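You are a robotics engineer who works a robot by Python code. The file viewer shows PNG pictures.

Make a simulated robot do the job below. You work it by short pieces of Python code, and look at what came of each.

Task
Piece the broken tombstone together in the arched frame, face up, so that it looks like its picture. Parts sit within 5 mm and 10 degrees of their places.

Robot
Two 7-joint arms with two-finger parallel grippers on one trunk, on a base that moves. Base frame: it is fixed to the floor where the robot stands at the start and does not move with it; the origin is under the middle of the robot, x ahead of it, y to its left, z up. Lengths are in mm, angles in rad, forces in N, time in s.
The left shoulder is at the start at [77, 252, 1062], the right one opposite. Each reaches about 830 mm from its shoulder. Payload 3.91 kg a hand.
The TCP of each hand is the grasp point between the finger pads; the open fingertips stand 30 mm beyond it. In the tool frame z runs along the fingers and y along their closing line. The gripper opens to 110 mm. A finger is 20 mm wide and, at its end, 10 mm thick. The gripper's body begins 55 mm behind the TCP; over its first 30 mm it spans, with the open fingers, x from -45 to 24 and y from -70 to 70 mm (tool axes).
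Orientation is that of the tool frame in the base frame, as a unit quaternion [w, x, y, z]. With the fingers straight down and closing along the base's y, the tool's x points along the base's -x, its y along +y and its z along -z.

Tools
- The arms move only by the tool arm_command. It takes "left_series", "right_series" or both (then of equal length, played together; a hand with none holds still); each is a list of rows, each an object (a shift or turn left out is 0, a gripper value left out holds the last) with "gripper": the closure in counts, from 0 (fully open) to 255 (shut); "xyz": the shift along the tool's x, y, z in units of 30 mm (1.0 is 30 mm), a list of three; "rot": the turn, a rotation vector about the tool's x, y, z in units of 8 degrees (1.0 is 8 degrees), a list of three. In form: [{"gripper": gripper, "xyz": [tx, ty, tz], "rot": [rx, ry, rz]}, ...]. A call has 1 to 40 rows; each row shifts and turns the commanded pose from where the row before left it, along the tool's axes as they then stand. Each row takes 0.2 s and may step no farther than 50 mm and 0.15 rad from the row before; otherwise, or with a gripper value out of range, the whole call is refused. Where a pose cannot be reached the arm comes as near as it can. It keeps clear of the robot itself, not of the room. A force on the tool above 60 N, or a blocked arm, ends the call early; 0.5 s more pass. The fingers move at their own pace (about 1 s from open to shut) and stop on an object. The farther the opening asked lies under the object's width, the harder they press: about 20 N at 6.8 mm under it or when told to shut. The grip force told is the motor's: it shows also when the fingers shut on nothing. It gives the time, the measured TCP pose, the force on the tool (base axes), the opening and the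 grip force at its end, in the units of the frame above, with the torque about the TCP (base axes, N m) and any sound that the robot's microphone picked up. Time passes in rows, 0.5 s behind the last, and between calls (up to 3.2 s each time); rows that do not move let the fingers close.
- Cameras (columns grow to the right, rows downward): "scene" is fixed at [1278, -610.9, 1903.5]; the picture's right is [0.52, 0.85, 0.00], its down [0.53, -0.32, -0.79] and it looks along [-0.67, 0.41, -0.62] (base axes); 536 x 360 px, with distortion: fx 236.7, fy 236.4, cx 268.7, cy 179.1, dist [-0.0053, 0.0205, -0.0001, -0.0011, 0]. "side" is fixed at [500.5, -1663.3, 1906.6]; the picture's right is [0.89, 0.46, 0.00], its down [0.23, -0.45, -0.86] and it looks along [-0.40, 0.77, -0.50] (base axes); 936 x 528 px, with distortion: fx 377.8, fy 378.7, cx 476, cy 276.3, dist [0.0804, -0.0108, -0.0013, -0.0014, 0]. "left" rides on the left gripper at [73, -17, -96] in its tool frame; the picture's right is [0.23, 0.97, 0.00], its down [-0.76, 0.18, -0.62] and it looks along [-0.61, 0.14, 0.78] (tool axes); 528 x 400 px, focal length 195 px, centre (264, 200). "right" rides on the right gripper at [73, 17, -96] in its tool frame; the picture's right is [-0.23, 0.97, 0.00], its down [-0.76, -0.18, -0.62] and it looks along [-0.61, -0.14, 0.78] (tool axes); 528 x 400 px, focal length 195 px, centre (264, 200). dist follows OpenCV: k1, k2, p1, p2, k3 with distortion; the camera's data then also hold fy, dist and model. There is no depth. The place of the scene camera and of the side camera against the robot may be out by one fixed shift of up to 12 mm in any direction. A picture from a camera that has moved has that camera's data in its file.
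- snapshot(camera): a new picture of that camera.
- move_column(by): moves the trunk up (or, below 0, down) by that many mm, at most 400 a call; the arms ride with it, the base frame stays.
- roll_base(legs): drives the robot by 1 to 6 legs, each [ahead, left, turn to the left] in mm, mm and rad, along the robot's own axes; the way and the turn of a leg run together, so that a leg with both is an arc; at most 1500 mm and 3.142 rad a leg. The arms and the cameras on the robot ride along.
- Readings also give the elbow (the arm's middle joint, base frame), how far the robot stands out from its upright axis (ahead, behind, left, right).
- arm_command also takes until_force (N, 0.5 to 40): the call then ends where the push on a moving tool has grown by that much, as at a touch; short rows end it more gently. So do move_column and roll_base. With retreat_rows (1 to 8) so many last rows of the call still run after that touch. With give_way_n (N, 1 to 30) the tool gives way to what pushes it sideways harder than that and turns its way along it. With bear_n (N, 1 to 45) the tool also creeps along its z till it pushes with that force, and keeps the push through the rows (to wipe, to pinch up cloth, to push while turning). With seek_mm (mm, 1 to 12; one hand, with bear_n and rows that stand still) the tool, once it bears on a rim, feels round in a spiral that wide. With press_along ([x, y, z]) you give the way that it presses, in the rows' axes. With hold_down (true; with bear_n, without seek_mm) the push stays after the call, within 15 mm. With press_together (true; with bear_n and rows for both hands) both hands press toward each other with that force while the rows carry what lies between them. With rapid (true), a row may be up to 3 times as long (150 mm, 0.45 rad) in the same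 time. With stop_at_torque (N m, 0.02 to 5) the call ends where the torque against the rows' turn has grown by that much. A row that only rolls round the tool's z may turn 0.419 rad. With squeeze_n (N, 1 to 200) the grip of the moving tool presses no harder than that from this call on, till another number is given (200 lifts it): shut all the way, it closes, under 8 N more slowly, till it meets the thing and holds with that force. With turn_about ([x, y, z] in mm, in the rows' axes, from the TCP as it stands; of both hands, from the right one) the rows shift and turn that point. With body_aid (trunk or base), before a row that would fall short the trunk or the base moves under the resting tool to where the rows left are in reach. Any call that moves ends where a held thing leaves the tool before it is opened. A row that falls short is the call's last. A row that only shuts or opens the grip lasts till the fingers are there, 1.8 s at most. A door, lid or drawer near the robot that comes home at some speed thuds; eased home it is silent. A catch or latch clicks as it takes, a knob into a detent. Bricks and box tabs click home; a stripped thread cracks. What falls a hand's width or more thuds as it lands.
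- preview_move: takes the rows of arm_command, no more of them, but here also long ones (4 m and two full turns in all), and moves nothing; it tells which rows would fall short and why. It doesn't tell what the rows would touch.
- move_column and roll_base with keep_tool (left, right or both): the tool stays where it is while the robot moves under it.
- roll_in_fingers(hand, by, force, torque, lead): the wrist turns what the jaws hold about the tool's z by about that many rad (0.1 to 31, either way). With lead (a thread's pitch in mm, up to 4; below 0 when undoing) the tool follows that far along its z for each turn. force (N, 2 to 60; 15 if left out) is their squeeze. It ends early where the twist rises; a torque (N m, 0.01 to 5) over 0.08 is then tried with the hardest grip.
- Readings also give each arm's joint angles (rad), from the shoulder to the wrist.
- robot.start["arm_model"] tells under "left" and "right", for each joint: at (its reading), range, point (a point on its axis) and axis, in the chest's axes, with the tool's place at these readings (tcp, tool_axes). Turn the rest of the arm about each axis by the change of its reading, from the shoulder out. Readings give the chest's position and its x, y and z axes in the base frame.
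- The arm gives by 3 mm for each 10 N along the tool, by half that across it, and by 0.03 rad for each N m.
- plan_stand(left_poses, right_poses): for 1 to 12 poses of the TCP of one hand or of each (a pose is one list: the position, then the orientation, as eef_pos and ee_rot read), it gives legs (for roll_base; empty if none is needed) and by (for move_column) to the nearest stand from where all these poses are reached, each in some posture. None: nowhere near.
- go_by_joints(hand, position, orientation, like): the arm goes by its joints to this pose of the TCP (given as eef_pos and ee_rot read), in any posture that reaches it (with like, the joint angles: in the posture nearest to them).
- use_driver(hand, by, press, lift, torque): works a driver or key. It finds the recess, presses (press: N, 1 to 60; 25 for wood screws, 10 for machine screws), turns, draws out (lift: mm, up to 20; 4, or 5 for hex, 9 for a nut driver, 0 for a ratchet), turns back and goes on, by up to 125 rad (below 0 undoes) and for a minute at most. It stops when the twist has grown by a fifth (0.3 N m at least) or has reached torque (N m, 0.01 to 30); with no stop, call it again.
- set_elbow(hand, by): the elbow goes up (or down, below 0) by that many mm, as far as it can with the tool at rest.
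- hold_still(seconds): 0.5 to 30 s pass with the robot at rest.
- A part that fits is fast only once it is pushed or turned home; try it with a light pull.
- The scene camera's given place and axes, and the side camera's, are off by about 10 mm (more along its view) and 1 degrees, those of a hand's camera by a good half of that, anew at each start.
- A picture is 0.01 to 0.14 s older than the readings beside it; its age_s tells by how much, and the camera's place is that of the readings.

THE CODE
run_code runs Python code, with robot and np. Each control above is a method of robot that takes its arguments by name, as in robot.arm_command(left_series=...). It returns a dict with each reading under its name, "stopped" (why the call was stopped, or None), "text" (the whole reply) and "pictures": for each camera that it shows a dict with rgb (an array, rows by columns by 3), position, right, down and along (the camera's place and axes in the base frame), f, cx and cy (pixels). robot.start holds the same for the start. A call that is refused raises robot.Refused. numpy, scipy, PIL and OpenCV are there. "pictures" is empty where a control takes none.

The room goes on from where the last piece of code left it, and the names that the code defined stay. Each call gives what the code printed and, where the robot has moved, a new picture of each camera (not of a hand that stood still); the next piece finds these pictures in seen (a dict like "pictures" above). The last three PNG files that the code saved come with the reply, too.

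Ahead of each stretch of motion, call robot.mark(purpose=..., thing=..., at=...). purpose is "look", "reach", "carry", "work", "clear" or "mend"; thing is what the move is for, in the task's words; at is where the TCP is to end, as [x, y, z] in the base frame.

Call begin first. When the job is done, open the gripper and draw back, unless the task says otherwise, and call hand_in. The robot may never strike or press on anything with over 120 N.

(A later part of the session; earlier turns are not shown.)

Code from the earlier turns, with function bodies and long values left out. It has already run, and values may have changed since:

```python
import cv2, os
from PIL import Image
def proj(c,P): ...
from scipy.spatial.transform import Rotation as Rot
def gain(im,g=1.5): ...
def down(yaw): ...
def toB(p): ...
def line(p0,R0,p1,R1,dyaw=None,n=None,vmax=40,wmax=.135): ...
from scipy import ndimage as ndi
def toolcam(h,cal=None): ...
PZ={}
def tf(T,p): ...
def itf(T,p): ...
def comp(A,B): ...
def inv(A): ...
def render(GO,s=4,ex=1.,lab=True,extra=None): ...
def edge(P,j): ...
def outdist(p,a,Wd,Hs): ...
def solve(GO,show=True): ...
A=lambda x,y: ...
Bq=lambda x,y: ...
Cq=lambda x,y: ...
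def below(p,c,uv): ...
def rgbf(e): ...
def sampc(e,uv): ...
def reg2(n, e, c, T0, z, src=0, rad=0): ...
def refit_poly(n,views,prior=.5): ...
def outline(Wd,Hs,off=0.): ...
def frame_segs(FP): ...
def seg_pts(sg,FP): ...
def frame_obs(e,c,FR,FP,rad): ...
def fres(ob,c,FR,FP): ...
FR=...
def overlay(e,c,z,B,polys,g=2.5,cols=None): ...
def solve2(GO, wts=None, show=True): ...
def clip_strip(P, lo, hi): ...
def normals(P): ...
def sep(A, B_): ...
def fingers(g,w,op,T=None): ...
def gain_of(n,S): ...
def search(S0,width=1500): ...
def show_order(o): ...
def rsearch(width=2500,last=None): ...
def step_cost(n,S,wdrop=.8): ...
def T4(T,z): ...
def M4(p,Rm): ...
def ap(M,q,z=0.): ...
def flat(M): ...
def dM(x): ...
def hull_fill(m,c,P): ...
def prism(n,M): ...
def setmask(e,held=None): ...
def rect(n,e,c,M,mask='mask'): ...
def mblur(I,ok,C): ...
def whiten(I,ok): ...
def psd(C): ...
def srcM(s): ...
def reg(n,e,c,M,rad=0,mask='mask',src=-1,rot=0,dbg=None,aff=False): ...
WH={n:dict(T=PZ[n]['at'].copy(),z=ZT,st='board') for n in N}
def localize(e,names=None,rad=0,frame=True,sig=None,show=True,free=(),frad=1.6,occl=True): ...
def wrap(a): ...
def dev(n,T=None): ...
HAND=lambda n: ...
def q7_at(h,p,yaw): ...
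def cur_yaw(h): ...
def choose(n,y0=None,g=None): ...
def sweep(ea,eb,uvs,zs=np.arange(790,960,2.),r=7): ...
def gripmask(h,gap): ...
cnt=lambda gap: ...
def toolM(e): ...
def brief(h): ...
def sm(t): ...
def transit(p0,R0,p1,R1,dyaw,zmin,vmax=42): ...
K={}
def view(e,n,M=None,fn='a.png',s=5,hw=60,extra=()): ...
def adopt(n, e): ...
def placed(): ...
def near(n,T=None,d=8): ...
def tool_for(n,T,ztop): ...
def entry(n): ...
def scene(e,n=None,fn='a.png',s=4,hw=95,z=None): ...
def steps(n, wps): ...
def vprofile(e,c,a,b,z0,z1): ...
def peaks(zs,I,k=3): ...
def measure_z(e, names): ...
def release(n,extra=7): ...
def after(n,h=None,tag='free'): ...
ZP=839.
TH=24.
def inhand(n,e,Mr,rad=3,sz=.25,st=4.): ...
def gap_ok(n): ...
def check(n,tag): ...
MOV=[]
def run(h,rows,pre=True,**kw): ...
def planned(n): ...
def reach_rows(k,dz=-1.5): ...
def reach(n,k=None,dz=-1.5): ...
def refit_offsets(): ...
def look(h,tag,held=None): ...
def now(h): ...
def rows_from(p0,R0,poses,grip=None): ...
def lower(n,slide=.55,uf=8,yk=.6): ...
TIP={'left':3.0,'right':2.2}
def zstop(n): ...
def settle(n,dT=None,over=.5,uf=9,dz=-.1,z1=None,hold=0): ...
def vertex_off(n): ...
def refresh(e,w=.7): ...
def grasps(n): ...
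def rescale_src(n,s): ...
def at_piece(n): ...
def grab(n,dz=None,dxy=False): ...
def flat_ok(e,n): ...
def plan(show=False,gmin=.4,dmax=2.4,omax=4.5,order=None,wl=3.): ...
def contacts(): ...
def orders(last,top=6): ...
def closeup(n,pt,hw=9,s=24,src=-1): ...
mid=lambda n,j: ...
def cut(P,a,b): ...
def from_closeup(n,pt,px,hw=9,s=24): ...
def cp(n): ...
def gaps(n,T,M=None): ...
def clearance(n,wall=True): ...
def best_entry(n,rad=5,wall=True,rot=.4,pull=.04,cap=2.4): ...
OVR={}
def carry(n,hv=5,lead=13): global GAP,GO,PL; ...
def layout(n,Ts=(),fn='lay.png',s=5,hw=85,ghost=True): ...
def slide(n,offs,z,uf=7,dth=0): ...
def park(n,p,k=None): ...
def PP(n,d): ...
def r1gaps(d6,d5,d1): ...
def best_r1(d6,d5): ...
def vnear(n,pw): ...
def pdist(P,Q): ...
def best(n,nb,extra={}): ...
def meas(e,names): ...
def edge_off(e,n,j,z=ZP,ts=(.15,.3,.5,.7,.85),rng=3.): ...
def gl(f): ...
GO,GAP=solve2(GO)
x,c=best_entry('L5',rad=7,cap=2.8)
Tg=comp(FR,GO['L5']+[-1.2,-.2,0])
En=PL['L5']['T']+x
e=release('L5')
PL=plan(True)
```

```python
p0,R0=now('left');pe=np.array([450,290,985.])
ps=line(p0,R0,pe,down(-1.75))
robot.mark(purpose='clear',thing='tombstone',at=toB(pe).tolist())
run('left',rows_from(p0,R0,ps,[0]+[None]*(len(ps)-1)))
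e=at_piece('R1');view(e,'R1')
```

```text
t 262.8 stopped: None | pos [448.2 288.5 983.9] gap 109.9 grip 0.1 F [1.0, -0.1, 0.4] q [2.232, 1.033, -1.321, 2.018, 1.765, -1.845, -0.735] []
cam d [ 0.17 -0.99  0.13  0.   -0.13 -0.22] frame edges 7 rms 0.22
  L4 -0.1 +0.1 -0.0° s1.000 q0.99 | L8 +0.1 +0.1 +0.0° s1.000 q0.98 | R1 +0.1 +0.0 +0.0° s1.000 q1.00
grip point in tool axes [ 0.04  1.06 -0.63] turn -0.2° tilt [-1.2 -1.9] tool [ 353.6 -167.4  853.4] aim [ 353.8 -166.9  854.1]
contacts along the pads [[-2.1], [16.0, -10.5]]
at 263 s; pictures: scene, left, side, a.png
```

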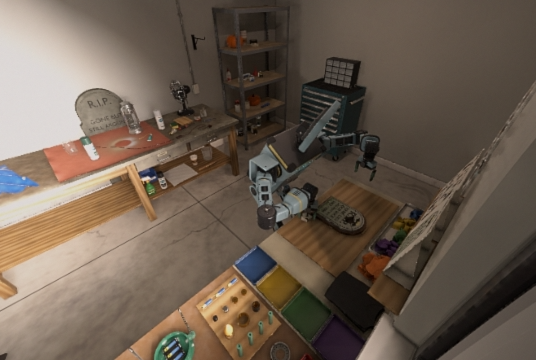

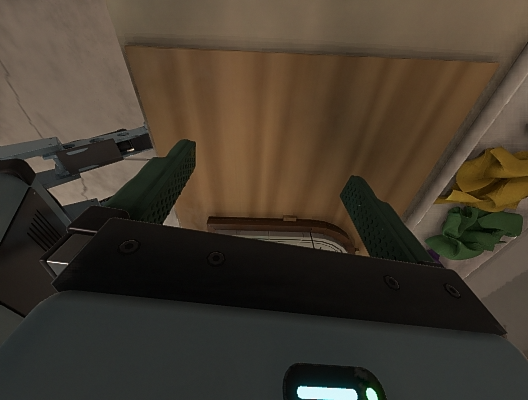

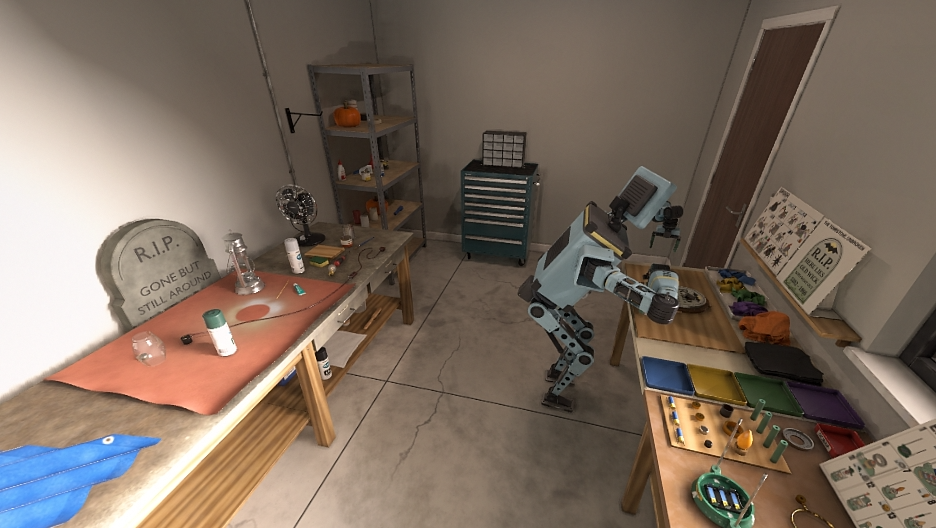

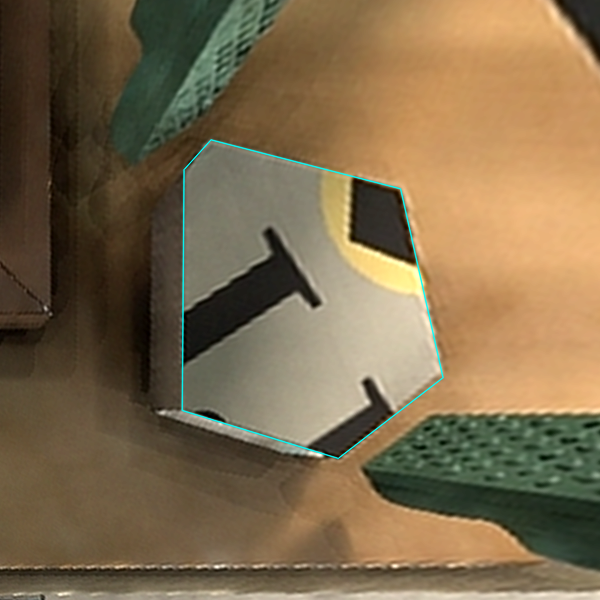

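```python
e=grab('R1');assert gap_ok('R1')
FX={m:tf(WH[m]['T'],cp(m)) for m in placed()};GO,GAP=solve2(GO);NB1=['R3','R9','R7','R6','L7','L9','L6','L5'];xb,cb,gb=best('R1',NB1);print(xb,cb,gb)
Tg=comp(FR,GO['R1']+(xb+[-.15,0,.1])*[1,1,1/25]);OVR['R1']={'T':Tg,'off':[0,0]}
e=carry('R1',hv=5.5);scene(e,'R1',s=6,hw=65)
g1=lambda T:{m:round(float(pdist(tf(T,cp('R1')),tf(WH[m]['T'],cp(m)))),2) for m in NB1}
print(g1(PL['R1']['T']));mm=meas(e,NB1)
```

```text
outline moved by [0.1 0.  0.  0.1 0.1 0.1]
t 263.7 stopped: None | pos [ 351.8 -167.9  854.7] gap 65.4 grip 19.8 F [0.7, 0.0, -0.4] q [2.042, 0.822, -1.527, 2.398, -1.632, 1.602, -0.642] ['left_mean force: [-0.01, -0.19, -0.16]', 'right_mean force: [-0.05, -0.26, -0.01]']
cam d [ 0.12 -0.95  0.08  0.01 -0.06 -0.13] frame edges 0 rms 0.00
  L4 -0.1 +0.1 -0.0° s1.000 q0.99 | L8 +0.0 +0.1 +0.0° s1.000 q0.98
in hand: shift [-0.83 -0.56 -0.01] tilt mrad [-0.3  1.1] turn -0.22° q 1.00 res 0.01
piece top at [ 349.13 -166.87  831.08] tilt [1.  0.1] width 66.0 depth 7.6
gap 1.03 rms 0.18
[ 0.11  0.35 -0.36] 1.14 {'R3': 1.14, 'R9': 1.36, 'R7': 1.14, 'R6': 1.23, 'L7': 2.71, 'L9': 4.24, 'L6': 1.14, 'L5': 1.97}
t 267.1 stopped: None | pos [560.7  -3.6 892. ] gap 65.4 grip 19.8 F [0.0, -0.4, -0.6] q [2.133, 0.152, -1.496, 1.309, -1.593, 1.641, -2.054] []
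in hand: shift [ 0.12 -0.38 -0.55] tilt mrad [ 2.4 11. ] turn -0.34° q 0.99 res 0.07
cam d [-0.25  0.79  0.22  0.49  0.18 -0.07] frame edges 7 rms 0.26
  L3 -0.0 -0.0 -0.2° s1.005 q1.00 | L5 +0.0 +0.0 +0.1° s1.000 q1.00 | L6 +0.0 +0.0 -0.0° s1.001 q1.00 | L7 -0.0 +0.1 -0.0° s1.001 q0.99 | L9 -0.0 +0.0 -0.0° s1.001 q1.00 | L10 +0.0 -0.1 -0.0° s1.002 q0.99 | R3 +0.1 -0.2 -0.1° s1.004 q0.99 | R6 -0.1 -0.0 +0.1° s1.003 q1.00 | R9 +0.3 +0.1 +0.2° s0.994 q0.95
piece: off goal [0.1  1.56] -0.40° entry [0. 0.] clear 1.5 bottom over floor 29.35 tilt [8.7 7.1] gaps {'L5': 1.0, 'L6': -0.24, 'L7': 3.63, 'L9': 5.23, 'R3': 2.66, 'R6': -0.26, 'R7': 0.06, 'R9': 1.91}
{'R3': 1.21, 'R9': 1.57, 'R7': 1.2, 'R6': 1.14, 'L7': 2.67, 'L9': 4.07, 'L6': 1.03, 'L5': 1.93}
R3 [ 0.11 -0.19 -0.13] at texture centre [ 0.08 -0.17] {'ncc': 0.99, 'res': 1.04, 'fr': 0.61, 'sd': 0.05}
R9 [ 0.21 -0.1  -0.06] at texture centre [ 0.21 -0.11] {'ncc': 0.95, 'res': 1.26, 'fr': 0.45, 'sd': 0.13}
R7 [0.08 0.08 0.19] at texture centre [0.1  0.13] {'ncc': 0.98, 'res': 1.16, 'fr': 0.39, 'sd': 0.11}
R6 [-0.08 -0.01  0.07] at texture centre [-0.09 -0.02] {'ncc': 1.0, 'res': 0.94, 'fr': 0.61, 'sd': 0.03}
L7 [-0.01  0.07 -0.04] at texture centre [-0.01  0.07] {'ncc': 0.99, 'res': 0.74, 'fr': 1.0, 'sd': 0.01}
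L9 [-0.02  0.04 -0.02] at texture centre [-0.02  0.04] {'ncc': 1.0, 'res': 0.59, 'fr': 1.0, 'sd': 0.01}
L6 [ 0.01  0.   -0.01] at texture centre [0.01 0.  ] {'ncc': 1.0, 'res': 0.73, 'fr': 1.0, 'sd': 0.02}
L5 [0.01 0.04 0.06] at texture centre [0.01 0.04] {'ncc': 1.0, 'res': 0.66, 'fr': 1.0, 'sd': 0.01}
at 267 s; pictures: scene, right, side, a.png
```

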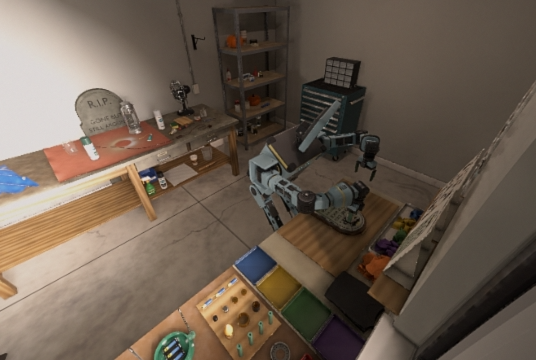

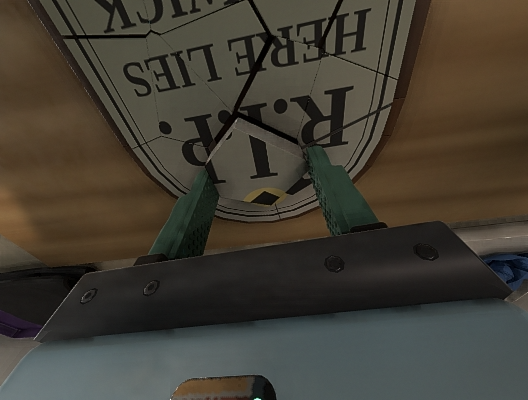

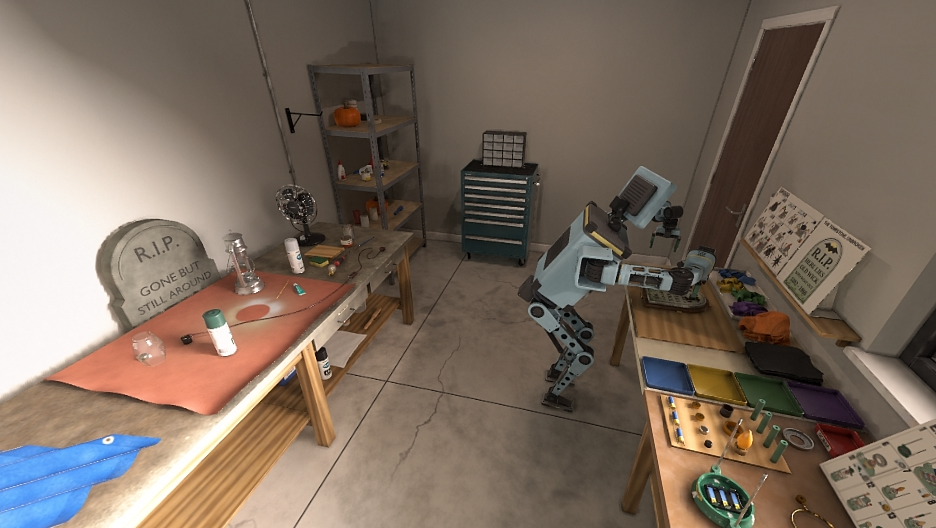

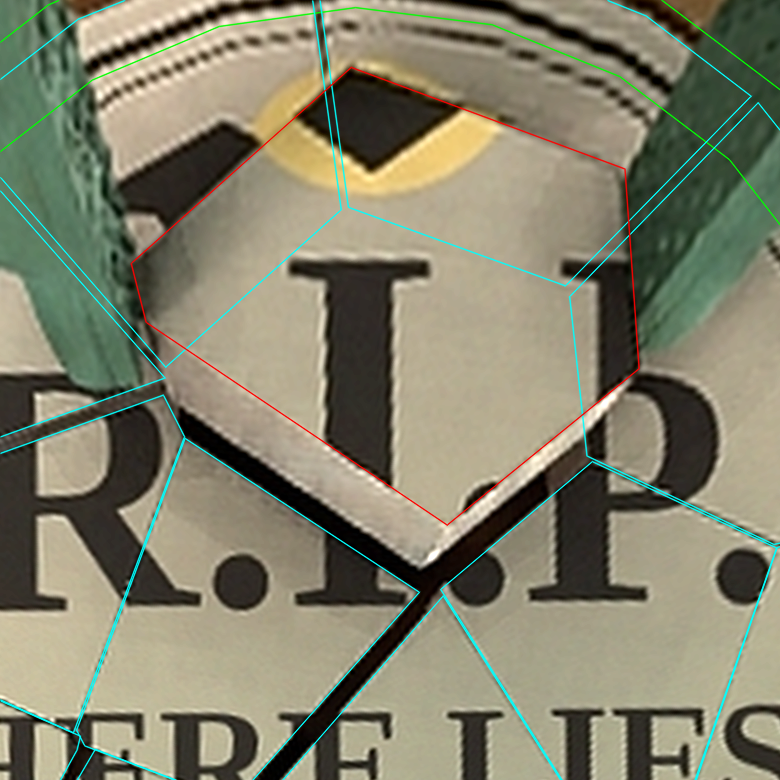

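```python
k=K['R1'];es=[x for x in [MOV[-1]['e0']]];e1=es[0];e2=k['e'];print(e1.get('tag'),e2.get('tag'))
def crop(e,M):
    im=e['c']['rgb'][105:215,195:325];im=cv2.resize(im,None,fx=7,fy=7,interpolation=cv2.INTER_LANCZOS4);im=gain(im,225/np.percentile(im,98));c=toolcam('right')
    for z,col in((0,(0,255,255)),(-TH,(255,0,0))):
        P=np.c_[PZ['R1']['poly'],np.full(len(PZ['R1']['poly']),z),np.ones(len(PZ['R1']['poly']))]@M.T;uv=(proj(c,P[:,:3])-[195,105]+.5)*7-.5
        cv2.polylines(im,[np.round(uv*16).astype(np.int32)],True,col,1,cv2.LINE_AA,4)
    return im
Image.fromarray(crop(e1,k['Mr0'])).save('a.png');Image.fromarray(crop(e2,k['Mr'])).save('b.png');Image.fromarray(crop(e2,k['Mr0'])).save('c.png')
```

```text
R1-shut R1-hover
at 267 s; pictures: a.png, b.png, c.png
```

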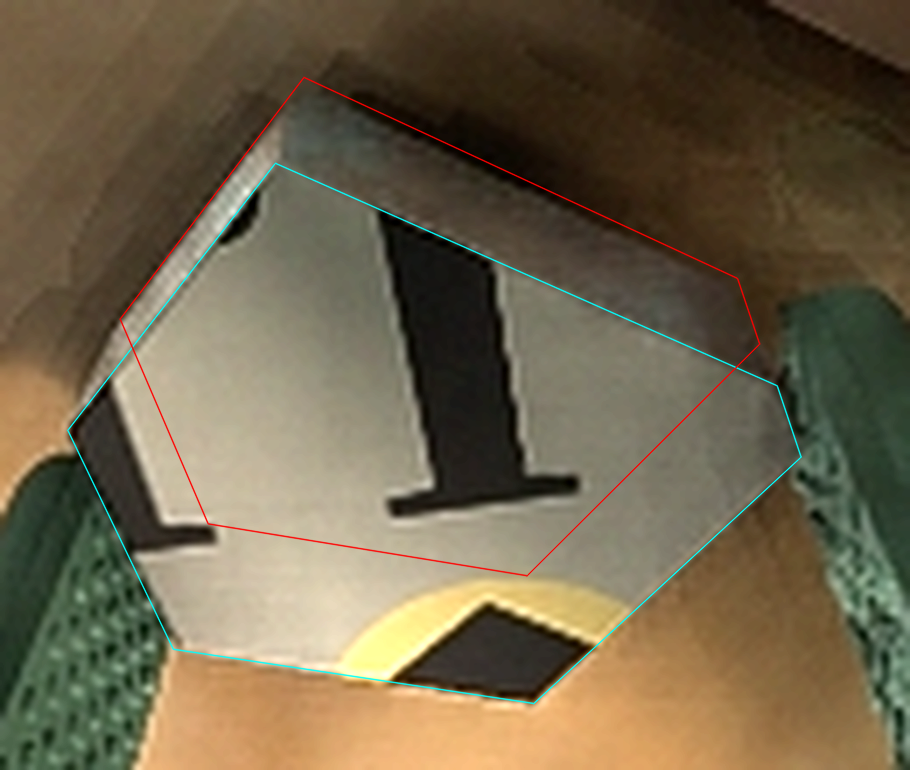

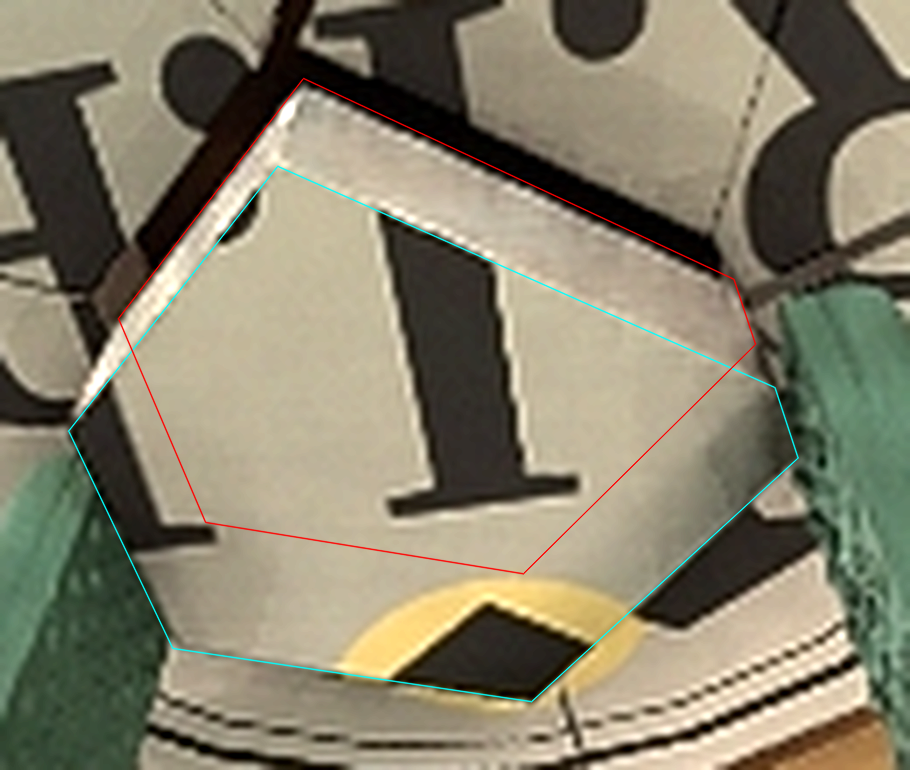

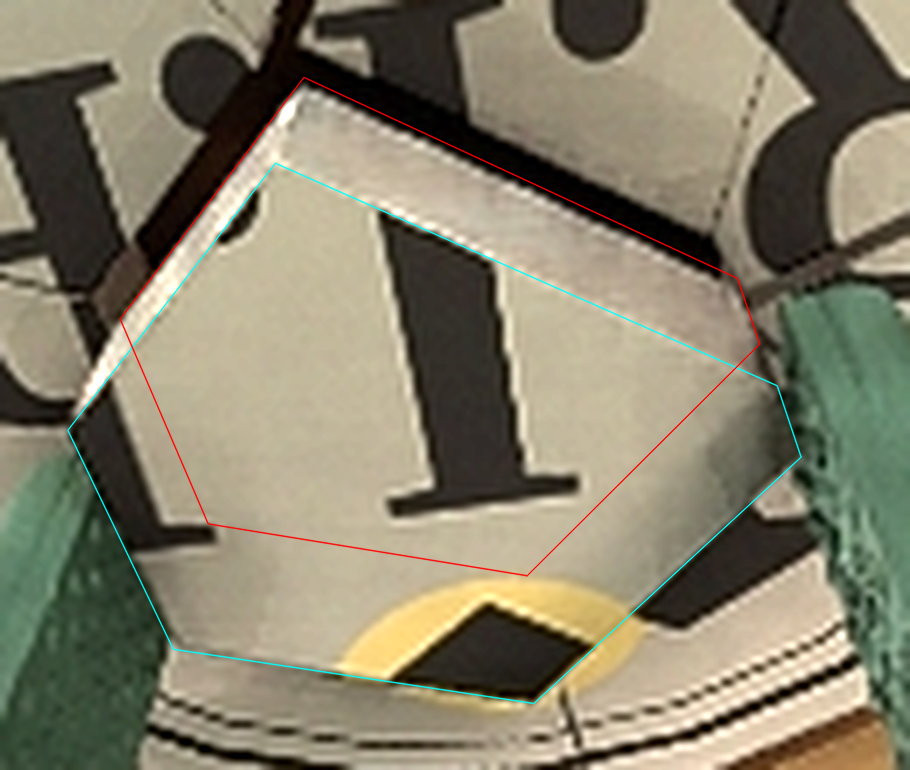

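```python
def check1(tag,nshot=3):
    n='R1';k=K[n];k['Mr']=k['Mr0'];Ms=[]
    for i in range(nshot):
        e=look('right',n+'-'+tag,(n,k['Mr']));localize(e,show=(i==0));Ms.append(toolM(e)@k['Mr'])
    inhand(n,e,k['Mr0'],rad=0,sz=.05,st=1)
    Ts=np.array([flat(M) for M in Ms]);M=Ms[-1];T=Ts.mean(0);T[2]=PL[n]['T'][2]+wrap(T[2]-PL[n]['T'][2]);k['T']=T;k['z']=np.mean([M[2,3] for M in Ms]);k['e']=e
    nz=np.mean([M[:3,2] for M in Ms],0);Tb=T+np.r_[-TH*nz[:2],0]
    print('top off goal',(T-PL[n]['T'])[:2].round(2),'bottom',(Tb-PL[n]['T'])[:2].round(2),'%.2f°'%np.degrees(T[2]-PL[n]['T'][2]),'spread',(Ts.std(0)*[1,1,57]).round(2),'bottom over floor %.2f'%(k['z']-ZP),'tilt',(nz[:2]*1000).round(1))
    print('gaps at the bottom',g1(Tb));k['Tb']=Tb;return e
refresh(k['e'],.5)
FX={m:tf(WH[m]['T'],cp(m)) for m in placed()};xb,cb,gb=best('R1',NB1);print(xb,cb,gb)
PL['R1']['T']=comp(FR,GO['R1']+(xb+[-.15,-.05,.1])*[1,1,1/25]);print(g1(PL['R1']['T']))
e=check1('hover')
# how the right arm has answered short descents so far
for m in MOV[-40:]:
    if m['h']=='right' and m['kw'].get('until_force'): print(len(m['rows']),np.round([sum(r.get('xyz',[0,0,0])[i] for r in m['rows'])*30 for i in range(3)],1),np.round(np.array(m['st1']['right_eef_pos'])-m['st0']['right_eef_pos'],1) if 'right_eef_pos' in m['st1'] else list(m['st1']))
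```

```text
[ 0.1   0.28 -0.35] 1.19 {'R3': 1.19, 'R9': 1.35, 'R7': 1.19, 'R6': 1.28, 'L7': 2.65, 'L9': 4.18, 'L6': 1.19, 'L5': 1.99}
{'R3': 1.21, 'R9': 1.54, 'R7': 1.28, 'R6': 1.25, 'L7': 2.57, 'L9': 3.98, 'L6': 1.13, 'L5': 1.99}
cam d [-0.25  0.79  0.23  0.44  0.16 -0.08] frame edges 7 rms 0.26
  L3 -0.0 -0.0 -0.1° s1.005 q1.00 | L5 +0.0 +0.0 +0.0° s1.000 q0.99 | L6 +0.0 +0.0 -0.0° s1.001 q1.00 | L7 -0.0 +0.0 -0.0° s1.001 q0.99 | L9 -0.0 +0.0 -0.0° s1.001 q1.00 | L10 +0.0 -0.0 -0.0° s1.002 q0.99 | R3 +0.1 -0.1 -0.1° s1.004 q0.99 | R6 -0.0 -0.0 +0.0° s1.003 q1.00 | R9 +0.3 +0.1 +0.2° s0.993 q0.95
  !! it sits differently in the hand
in hand: shift [ 0.12 -0.4  -0.61] tilt mrad [-2.9 14.8] turn -0.41° q 0.99 res 0.03
top off goal [-0.27  1.79] bottom [-0.29  1.81] -0.09° spread [0. 0. 0.] bottom over floor 29.91 tilt [ 0.6 -0.8]
gaps at the bottom {'R3': 3.02, 'R9': 2.42, 'R7': 0.31, 'R6': -0.56, 'L7': 3.49, 'L9': 4.93, 'L6': -0.6, 'L5': 0.72}
6 [-4.1  0.3 18.3] [ -3.7  -4.4 -20.5]
7 [-2.6  0.3 25.7] [  1.3  -2.1 -25.8]
3 [-1.7  3.2  1.3] [4.1 1.8 0.1]
6 [-2.8 -0.8 17.8] [  0.6   0.6 -18.2]
2 [-3.5 -0.4  0. ] [3.1 3.7 0.4]
at 267 s; pictures: none, as the robot has not moved
```

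```python
def pshift(ea,eb,x,y,r=5):
    f=lambda e:np.log(e['c']['rgb'].astype(np.float64).mean(2)+3)
    A=ndi.gaussian_filter(f(ea),.6);B=ndi.gaussian_filter(f(eb),.6);yy,xx=np.mgrid[-r:r+1,-r:r+1].astype(float);a=ndi.map_coordinates(A,[yy+y,xx+x],order=3).ravel();d=np.zeros(2)
    for i in range(8):
        s=lambda dx,dy:ndi.map_coordinates(B,[yy+y+d[1]+dy,xx+x+d[0]+dx],order=3).ravel()
        b=s(0,0);J=np.c_[(s(.3,0)-s(-.3,0))/.6,(s(0,.3)-s(0,-.3))/.6,-a,np.ones(len(a)),xx.ravel(),yy.ravel()];d+=np.linalg.lstsq(J,-b,rcond=None)[0][:2]
    return d.round(2)
FEAT={'I serif l':(195+410/7,105+500/7,4),'I serif r':(195+555/7,105+485/7,4),'I stem':(195+445/7,105+290/7,4),'P serif':(195+185/7,105+530/7,3),'bat':(195+490/7,105+615/7,4),'dot':(195+245/7,105+220/7,2)}
def moved(ea,eb): print({n:pshift(ea,eb,*v).tolist() for n,v in FEAT.items()})
moved(e1,k['e']);moved(e1,e2)
```

```text
{'I serif l': [-0.02, -0.02], 'I serif r': [-0.04, -0.01], 'I stem': [-0.14, 1.18], 'P serif': [-0.02, -0.02], 'bat': [-0.02, -0.02], 'dot': [-0.08, 0.04]}
{'I serif l': [-0.0, -0.03], 'I serif r': [-0.04, -0.0], 'I stem': [-0.16, 1.17], 'P serif': [0.02, -0.02], 'bat': [-0.05, -0.03], 'dot': [-0.15, 0.11]}
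at 267 s; pictures: none, as the robot has not moved
```

```python
def nudge(d,zs,tag,uf=3,dth=0,lead=1.):
    k=K['R1'];p0,R0=now('right');R1_=Rot.from_euler('z',dth).as_matrix()@R0
    ps=[(p0+np.r_[np.array(d)*(lead if i==0 and len(zs)>1 else 1),ZP+z-k['z']],R1_) for i,z in enumerate(zs)]
    robot.mark(purpose='carry',thing='tombstone piece',at=toB(tool_for('R1',PL['R1']['T'],zstop('R1'))[:3,3]).tolist())
    run('right',rows_from(p0,R0,ps),pre=False,until_force=uf);e=check1(tag);moved(e1,e);return e
e=nudge([.5,-1.1],[28.1,26.4],'near');scene(e,'R1',s=8,hw=50);
```

```text
t 267.8 stopped: None | pos [560.1  -5.9 888.7] gap 65.4 grip 19.8 F [-1.2, 0.1, -0.8] q [2.128, 0.159, -1.499, 1.314, -1.597, 1.635, -2.054] []
cam d [ 0.05  0.22 -0.84  0.1   0.02  0.01] frame edges 7 rms 0.22
  L3 -0.1 -0.1 -0.1° s1.004 q1.00 | L5 -0.0 -0.0 -0.0° s1.001 q1.00 | L6 +0.0 -0.0 -0.0° s1.003 q1.00 | L7 -0.1 -0.0 -0.1° s1.001 q0.99 | L9 -0.0 -0.0 -0.0° s1.002 q0.99 | L10 -0.0 +0.0 -0.0° s1.004 q0.99 | R3 -0.0 -0.1 -0.1° s1.002 q0.99 | R6 +0.1 +0.0 -0.0° s1.003 q1.00 | R9 +0.3 +0.4 +0.5° s1.003 q0.95
  !! it sits differently in the hand
in hand: shift [ 0.15 -0.43 -0.66] tilt mrad [-0.7 16.3] turn -0.40° q 0.99 res 0.03
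top off goal [-0.13 -0.55] bottom [-0.16 -0.48] -0.16° spread [0. 0. 0.] bottom over floor 26.64 tilt [ 1.4 -2.7]
gaps at the bottom {'R3': 0.71, 'R9': 1.48, 'R7': 1.76, 'R6': 1.71, 'L7': 2.1, 'L9': 3.58, 'L6': 1.51, 'L5': 2.06}
{'I serif l': [-0.02, -0.03], 'I serif r': [-0.05, -0.01], 'I stem': [-0.26, 1.01], 'P serif': [-0.03, -0.02], 'bat': [-0.02, -0.03], 'dot': [-0.13, 0.08]}
at 268 s; pictures: scene, right, side, a.png
```

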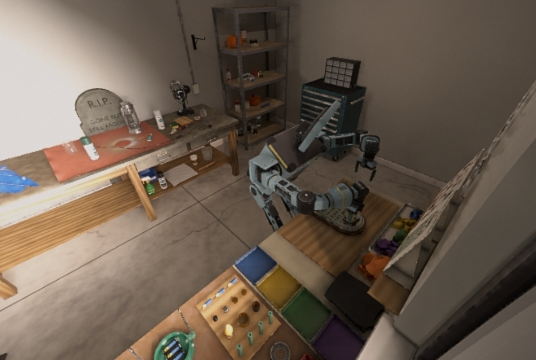

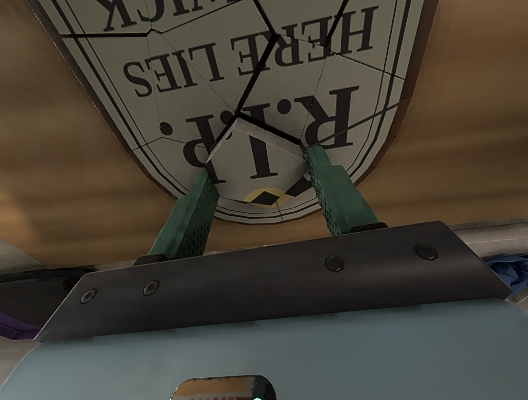

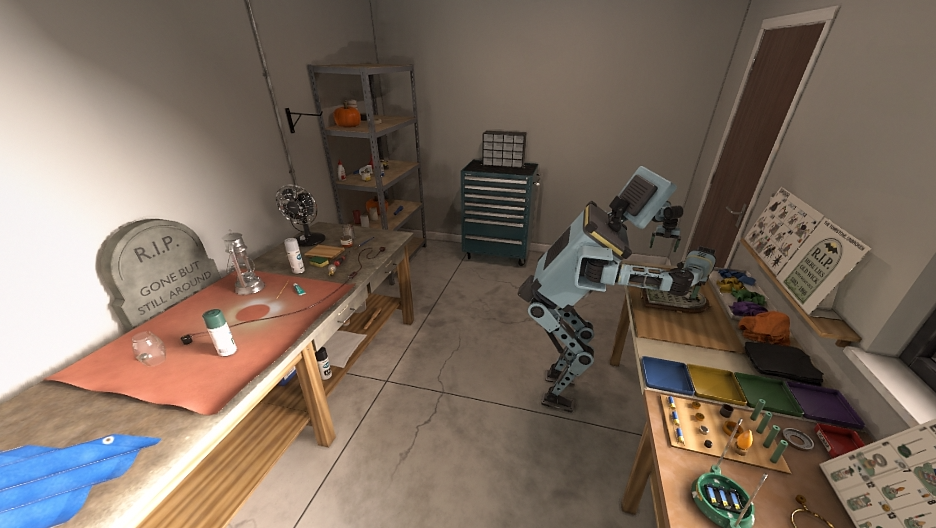

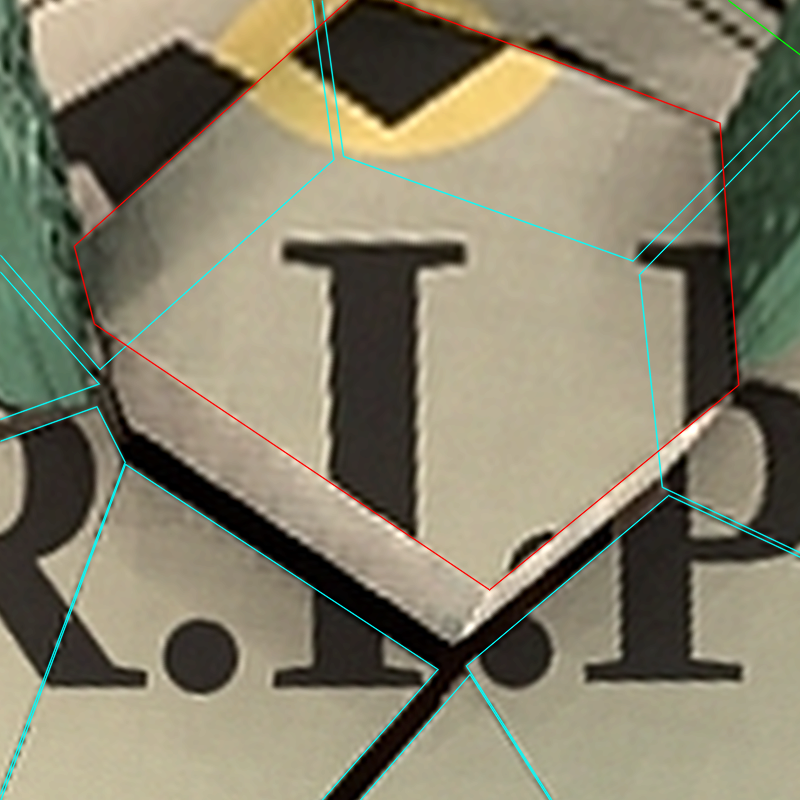

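```python
e=nudge([.25,.6],[25,23.2,21],'in');scene(e,'R1',s=8,hw=50);
```

```text
t 268.7 stopped: None | pos [561.6  -5.6 883.8] gap 65.4 grip 19.7 F [0.5, 0.3, -0.4] q [2.121, 0.155, -1.503, 1.309, -1.602, 1.628, -2.058] []
cam d [ 0.44 -0.45 -1.34 -0.14  0.06  0.16] frame edges 7 rms 0.22
  L3 -0.1 -0.0 -0.0° s1.005 q1.00 | L5 -0.0 -0.0 +0.0° s1.001 q0.99 | L6 +0.0 +0.0 -0.0° s1.003 q1.00 | L7 -0.1 -0.0 -0.1° s1.001 q0.99 | L9 -0.1 -0.0 -0.0° s1.002 q0.99 | L10 -0.0 +0.0 -0.1° s1.004 q0.99 | R3 -0.0 -0.1 -0.0° s1.002 q0.99 | R6 +0.0 +0.1 +0.0° s1.003 q1.00 | R7 +0.2 +0.0 +0.1° s0.985 q0.98 | R9 +0.1 +0.0 -0.0° s1.008 q0.96
  !! it sits differently in the hand
in hand: shift [ 0.13 -0.41 -0.61] tilt mrad [-0.5 17.9] turn -0.43° q 0.99 res 0.04
top off goal [0.81 0.15] bottom [0.78 0.22] -0.12° spread [0. 0. 0.] bottom over floor 21.56 tilt [ 1.2 -2.6]
gaps at the bottom {'R3': 1.34, 'R9': 0.85, 'R7': 0.58, 'R6': 1.26, 'L7': 3.28, 'L9': 4.74, 'L6': 1.31, 'L5': 2.47}
{'I serif l': [-0.01, -0.03], 'I serif r': [-0.06, -0.02], 'I stem': [-0.11, 0.74], 'P serif': [0.02, -0.01], 'bat': [-0.04, -0.03], 'dot': [-0.14, 0.04]}
at 269 s; pictures: scene, right, side, a.png
```

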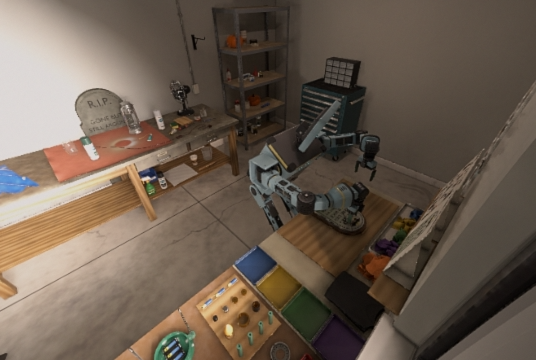

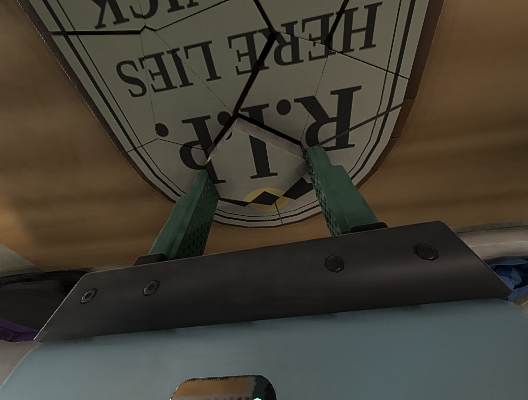

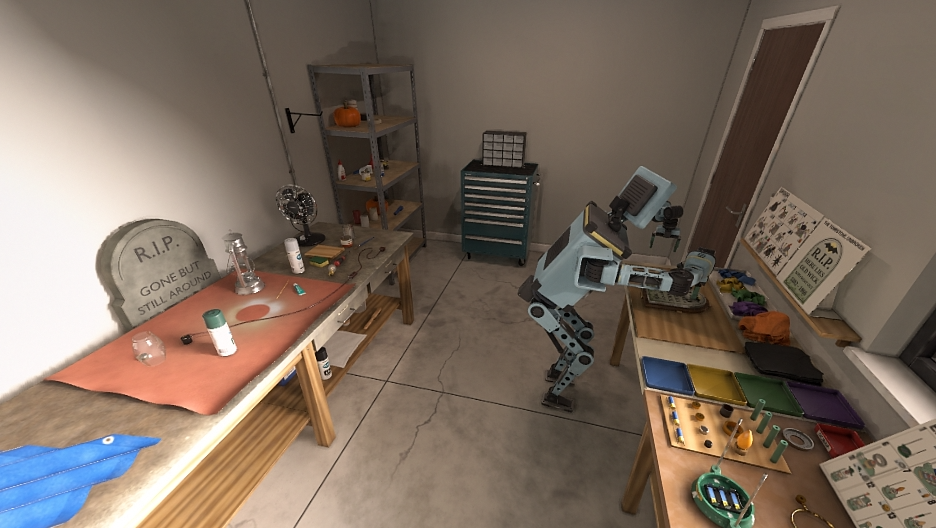

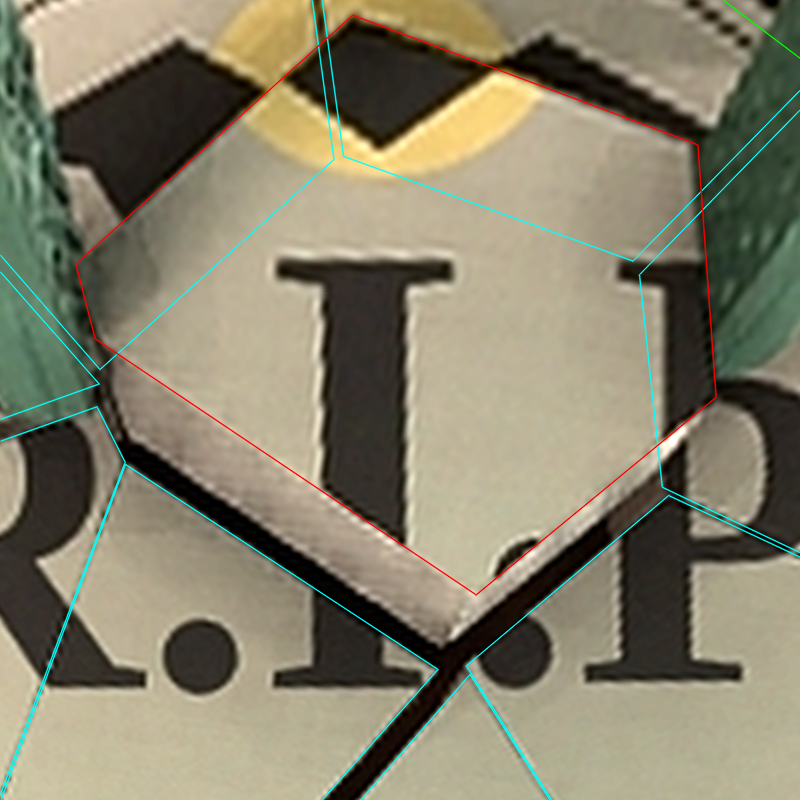

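```python
e=nudge([-.6,-.1],[18,14.3,11.2],'low',uf=4);scene(e,'R1',s=8,hw=50);
```

```text
t 269.6 stopped: None | pos [559.9  -5.1 873.2] gap 65.4 grip 19.7 F [0.8, -0.3, -0.2] q [2.105, 0.161, -1.511, 1.321, -1.613, 1.614, -2.053] []
cam d [ 0.88 -0.46 -0.07  0.22  0.05  0.33] frame edges 7 rms 0.27
  L3 -0.1 -0.0 -0.1° s1.006 q1.00 | L5 -0.0 +0.1 -0.1° s1.001 q0.99 | L6 +0.0 +0.0 -0.0° s1.001 q1.00 | L7 -0.1 +0.1 -0.1° s1.001 q0.99 | L9 -0.1 +0.1 -0.1° s1.002 q0.99 | L10 +0.0 +0.1 -0.1° s1.003 q0.99 | R3 -0.0 -0.1 -0.1° s1.004 q0.99 | R6 -0.0 -0.0 -0.1° s1.004 q1.00 | R7 +0.1 +0.1 +0.3° s0.993 q0.96 | R9 +0.1 -0.1 +0.1° s1.002 q0.97
  !! it sits differently in the hand
in hand: shift [ 0.12 -0.37 -0.55] tilt mrad [ 2.6 19. ] turn -0.44° q 0.98 res 0.04
top off goal [-1.12 -0.22] bottom [-1.16 -0.2 ] -0.15° spread [0. 0. 0.] bottom over floor 11.51 tilt [ 1.8 -1.1]
gaps at the bottom {'R3': 1.1, 'R9': 2.52, 'R7': 2.31, 'R6': 1.33, 'L7': 1.51, 'L9': 2.99, 'L6': 0.8, 'L5': 1.07}
{'I serif l': [-0.03, -0.04], 'I serif r': [-0.05, -0.03], 'I stem': [-0.22, 0.45], 'P serif': [-0.0, -0.01], 'bat': [-0.05, -0.03], 'dot': [-0.42, 0.08]}
at 270 s; pictures: scene, right, side, a.png
```

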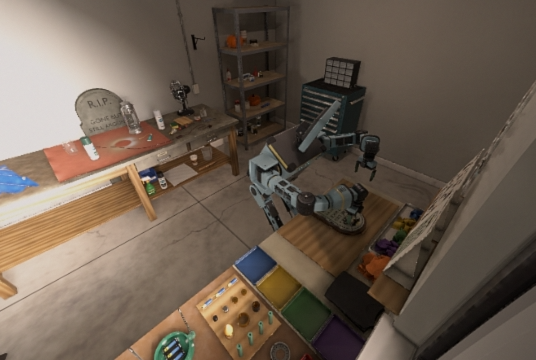

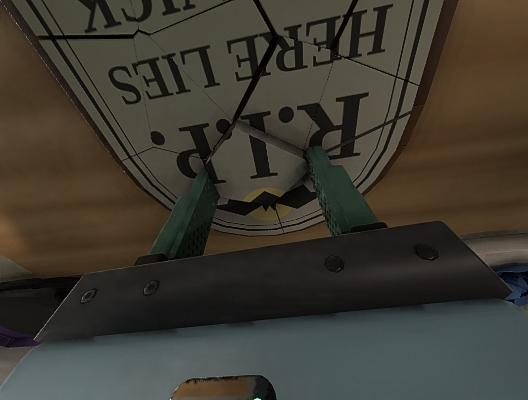

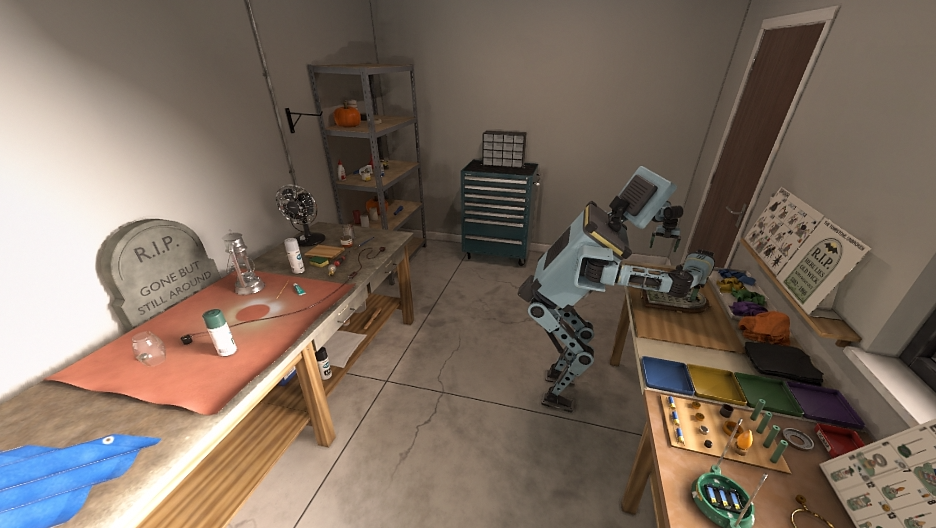

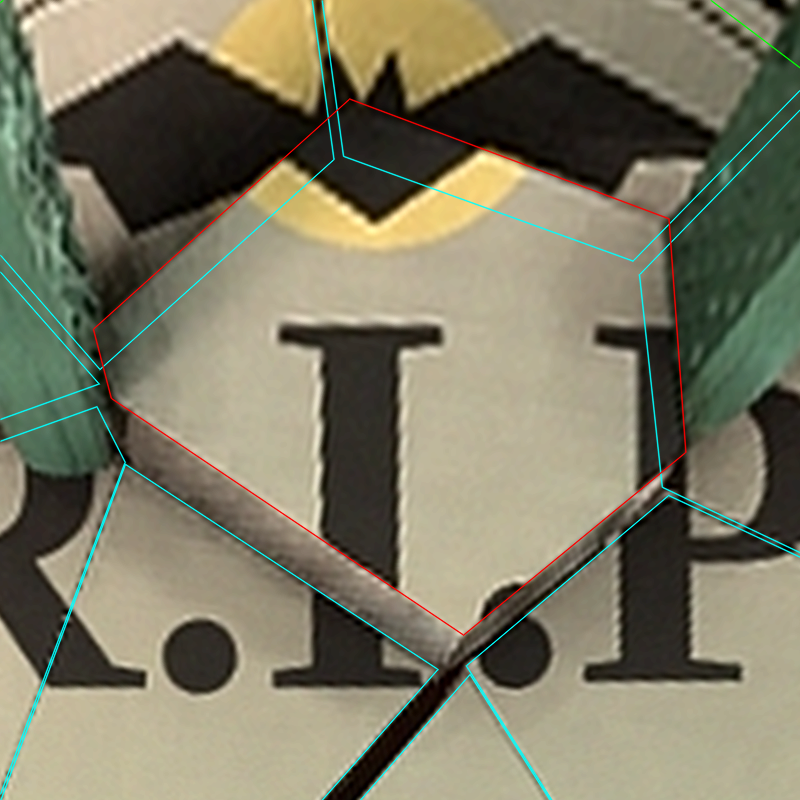

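```python
e=release('R1');print(flat_ok(e,'R1'));scene(e,'R1',s=5,hw=85);
```

```text
t 271.0 stopped: None | pos [560.   -6.  902.1] gap 72.2 grip 0.1 F [-0.4, 0.1, 0.1] q [2.145, 0.159, -1.485, 1.316, -1.583, 1.655, -2.053] []
cam d [ 0.39  0.5  -0.01  0.22 -0.23 -0.09] frame edges 8 rms 0.27
  L3 +0.1 -0.1 +0.1° s1.005 q1.00 | L5 +0.0 +0.0 +0.0° s1.001 q1.00 | L6 +0.0 +0.1 -0.0° s1.002 q1.00 | L7 +0.0 -0.1 +0.0° s1.001 q1.00 | L9 +0.0 -0.1 +0.0° s1.003 q1.00 | L10 -0.0 +0.1 -0.0° s1.004 q0.99 | R1 +0.2 +0.1 -0.4° s0.998 q0.99 | R3 +0.0 -0.1 -0.0° s1.002 q0.99 | R6 +0.0 +0.0 -0.1° s1.002 q1.00 | R7 +0.0 -0.1 -0.0° s1.006 q0.98 | R9 +0.0 +0.1 -0.0° s1.005 q0.92
R1 from its place [-0.94  0.06] -1.12° gaps {'L5': 1.13, 'L6': 1.0, 'L7': 1.63, 'L9': 3.33, 'R3': 1.04, 'R6': 1.33, 'R7': 1.99, 'R9': 2.16} height {'L5': (839.1, array([10., -0.])), 'L6': (839.3, array([ 1., -0.])), 'L7': (839.4, array([ 4., 11.])), 'L9': (839.3, array([-11.,  -2.])), 'R1': (838.6, array([-3., 18.])), 'R3': (839.7, array([ 6., -1.])), 'R6': (838.7, array([ 9., -4.])), 'R7': (842.2, array([ 6., 22.])), 'R9': (840.0, array([2., 8.]))}
True
at 271 s; pictures: scene, right, side, a.png
```

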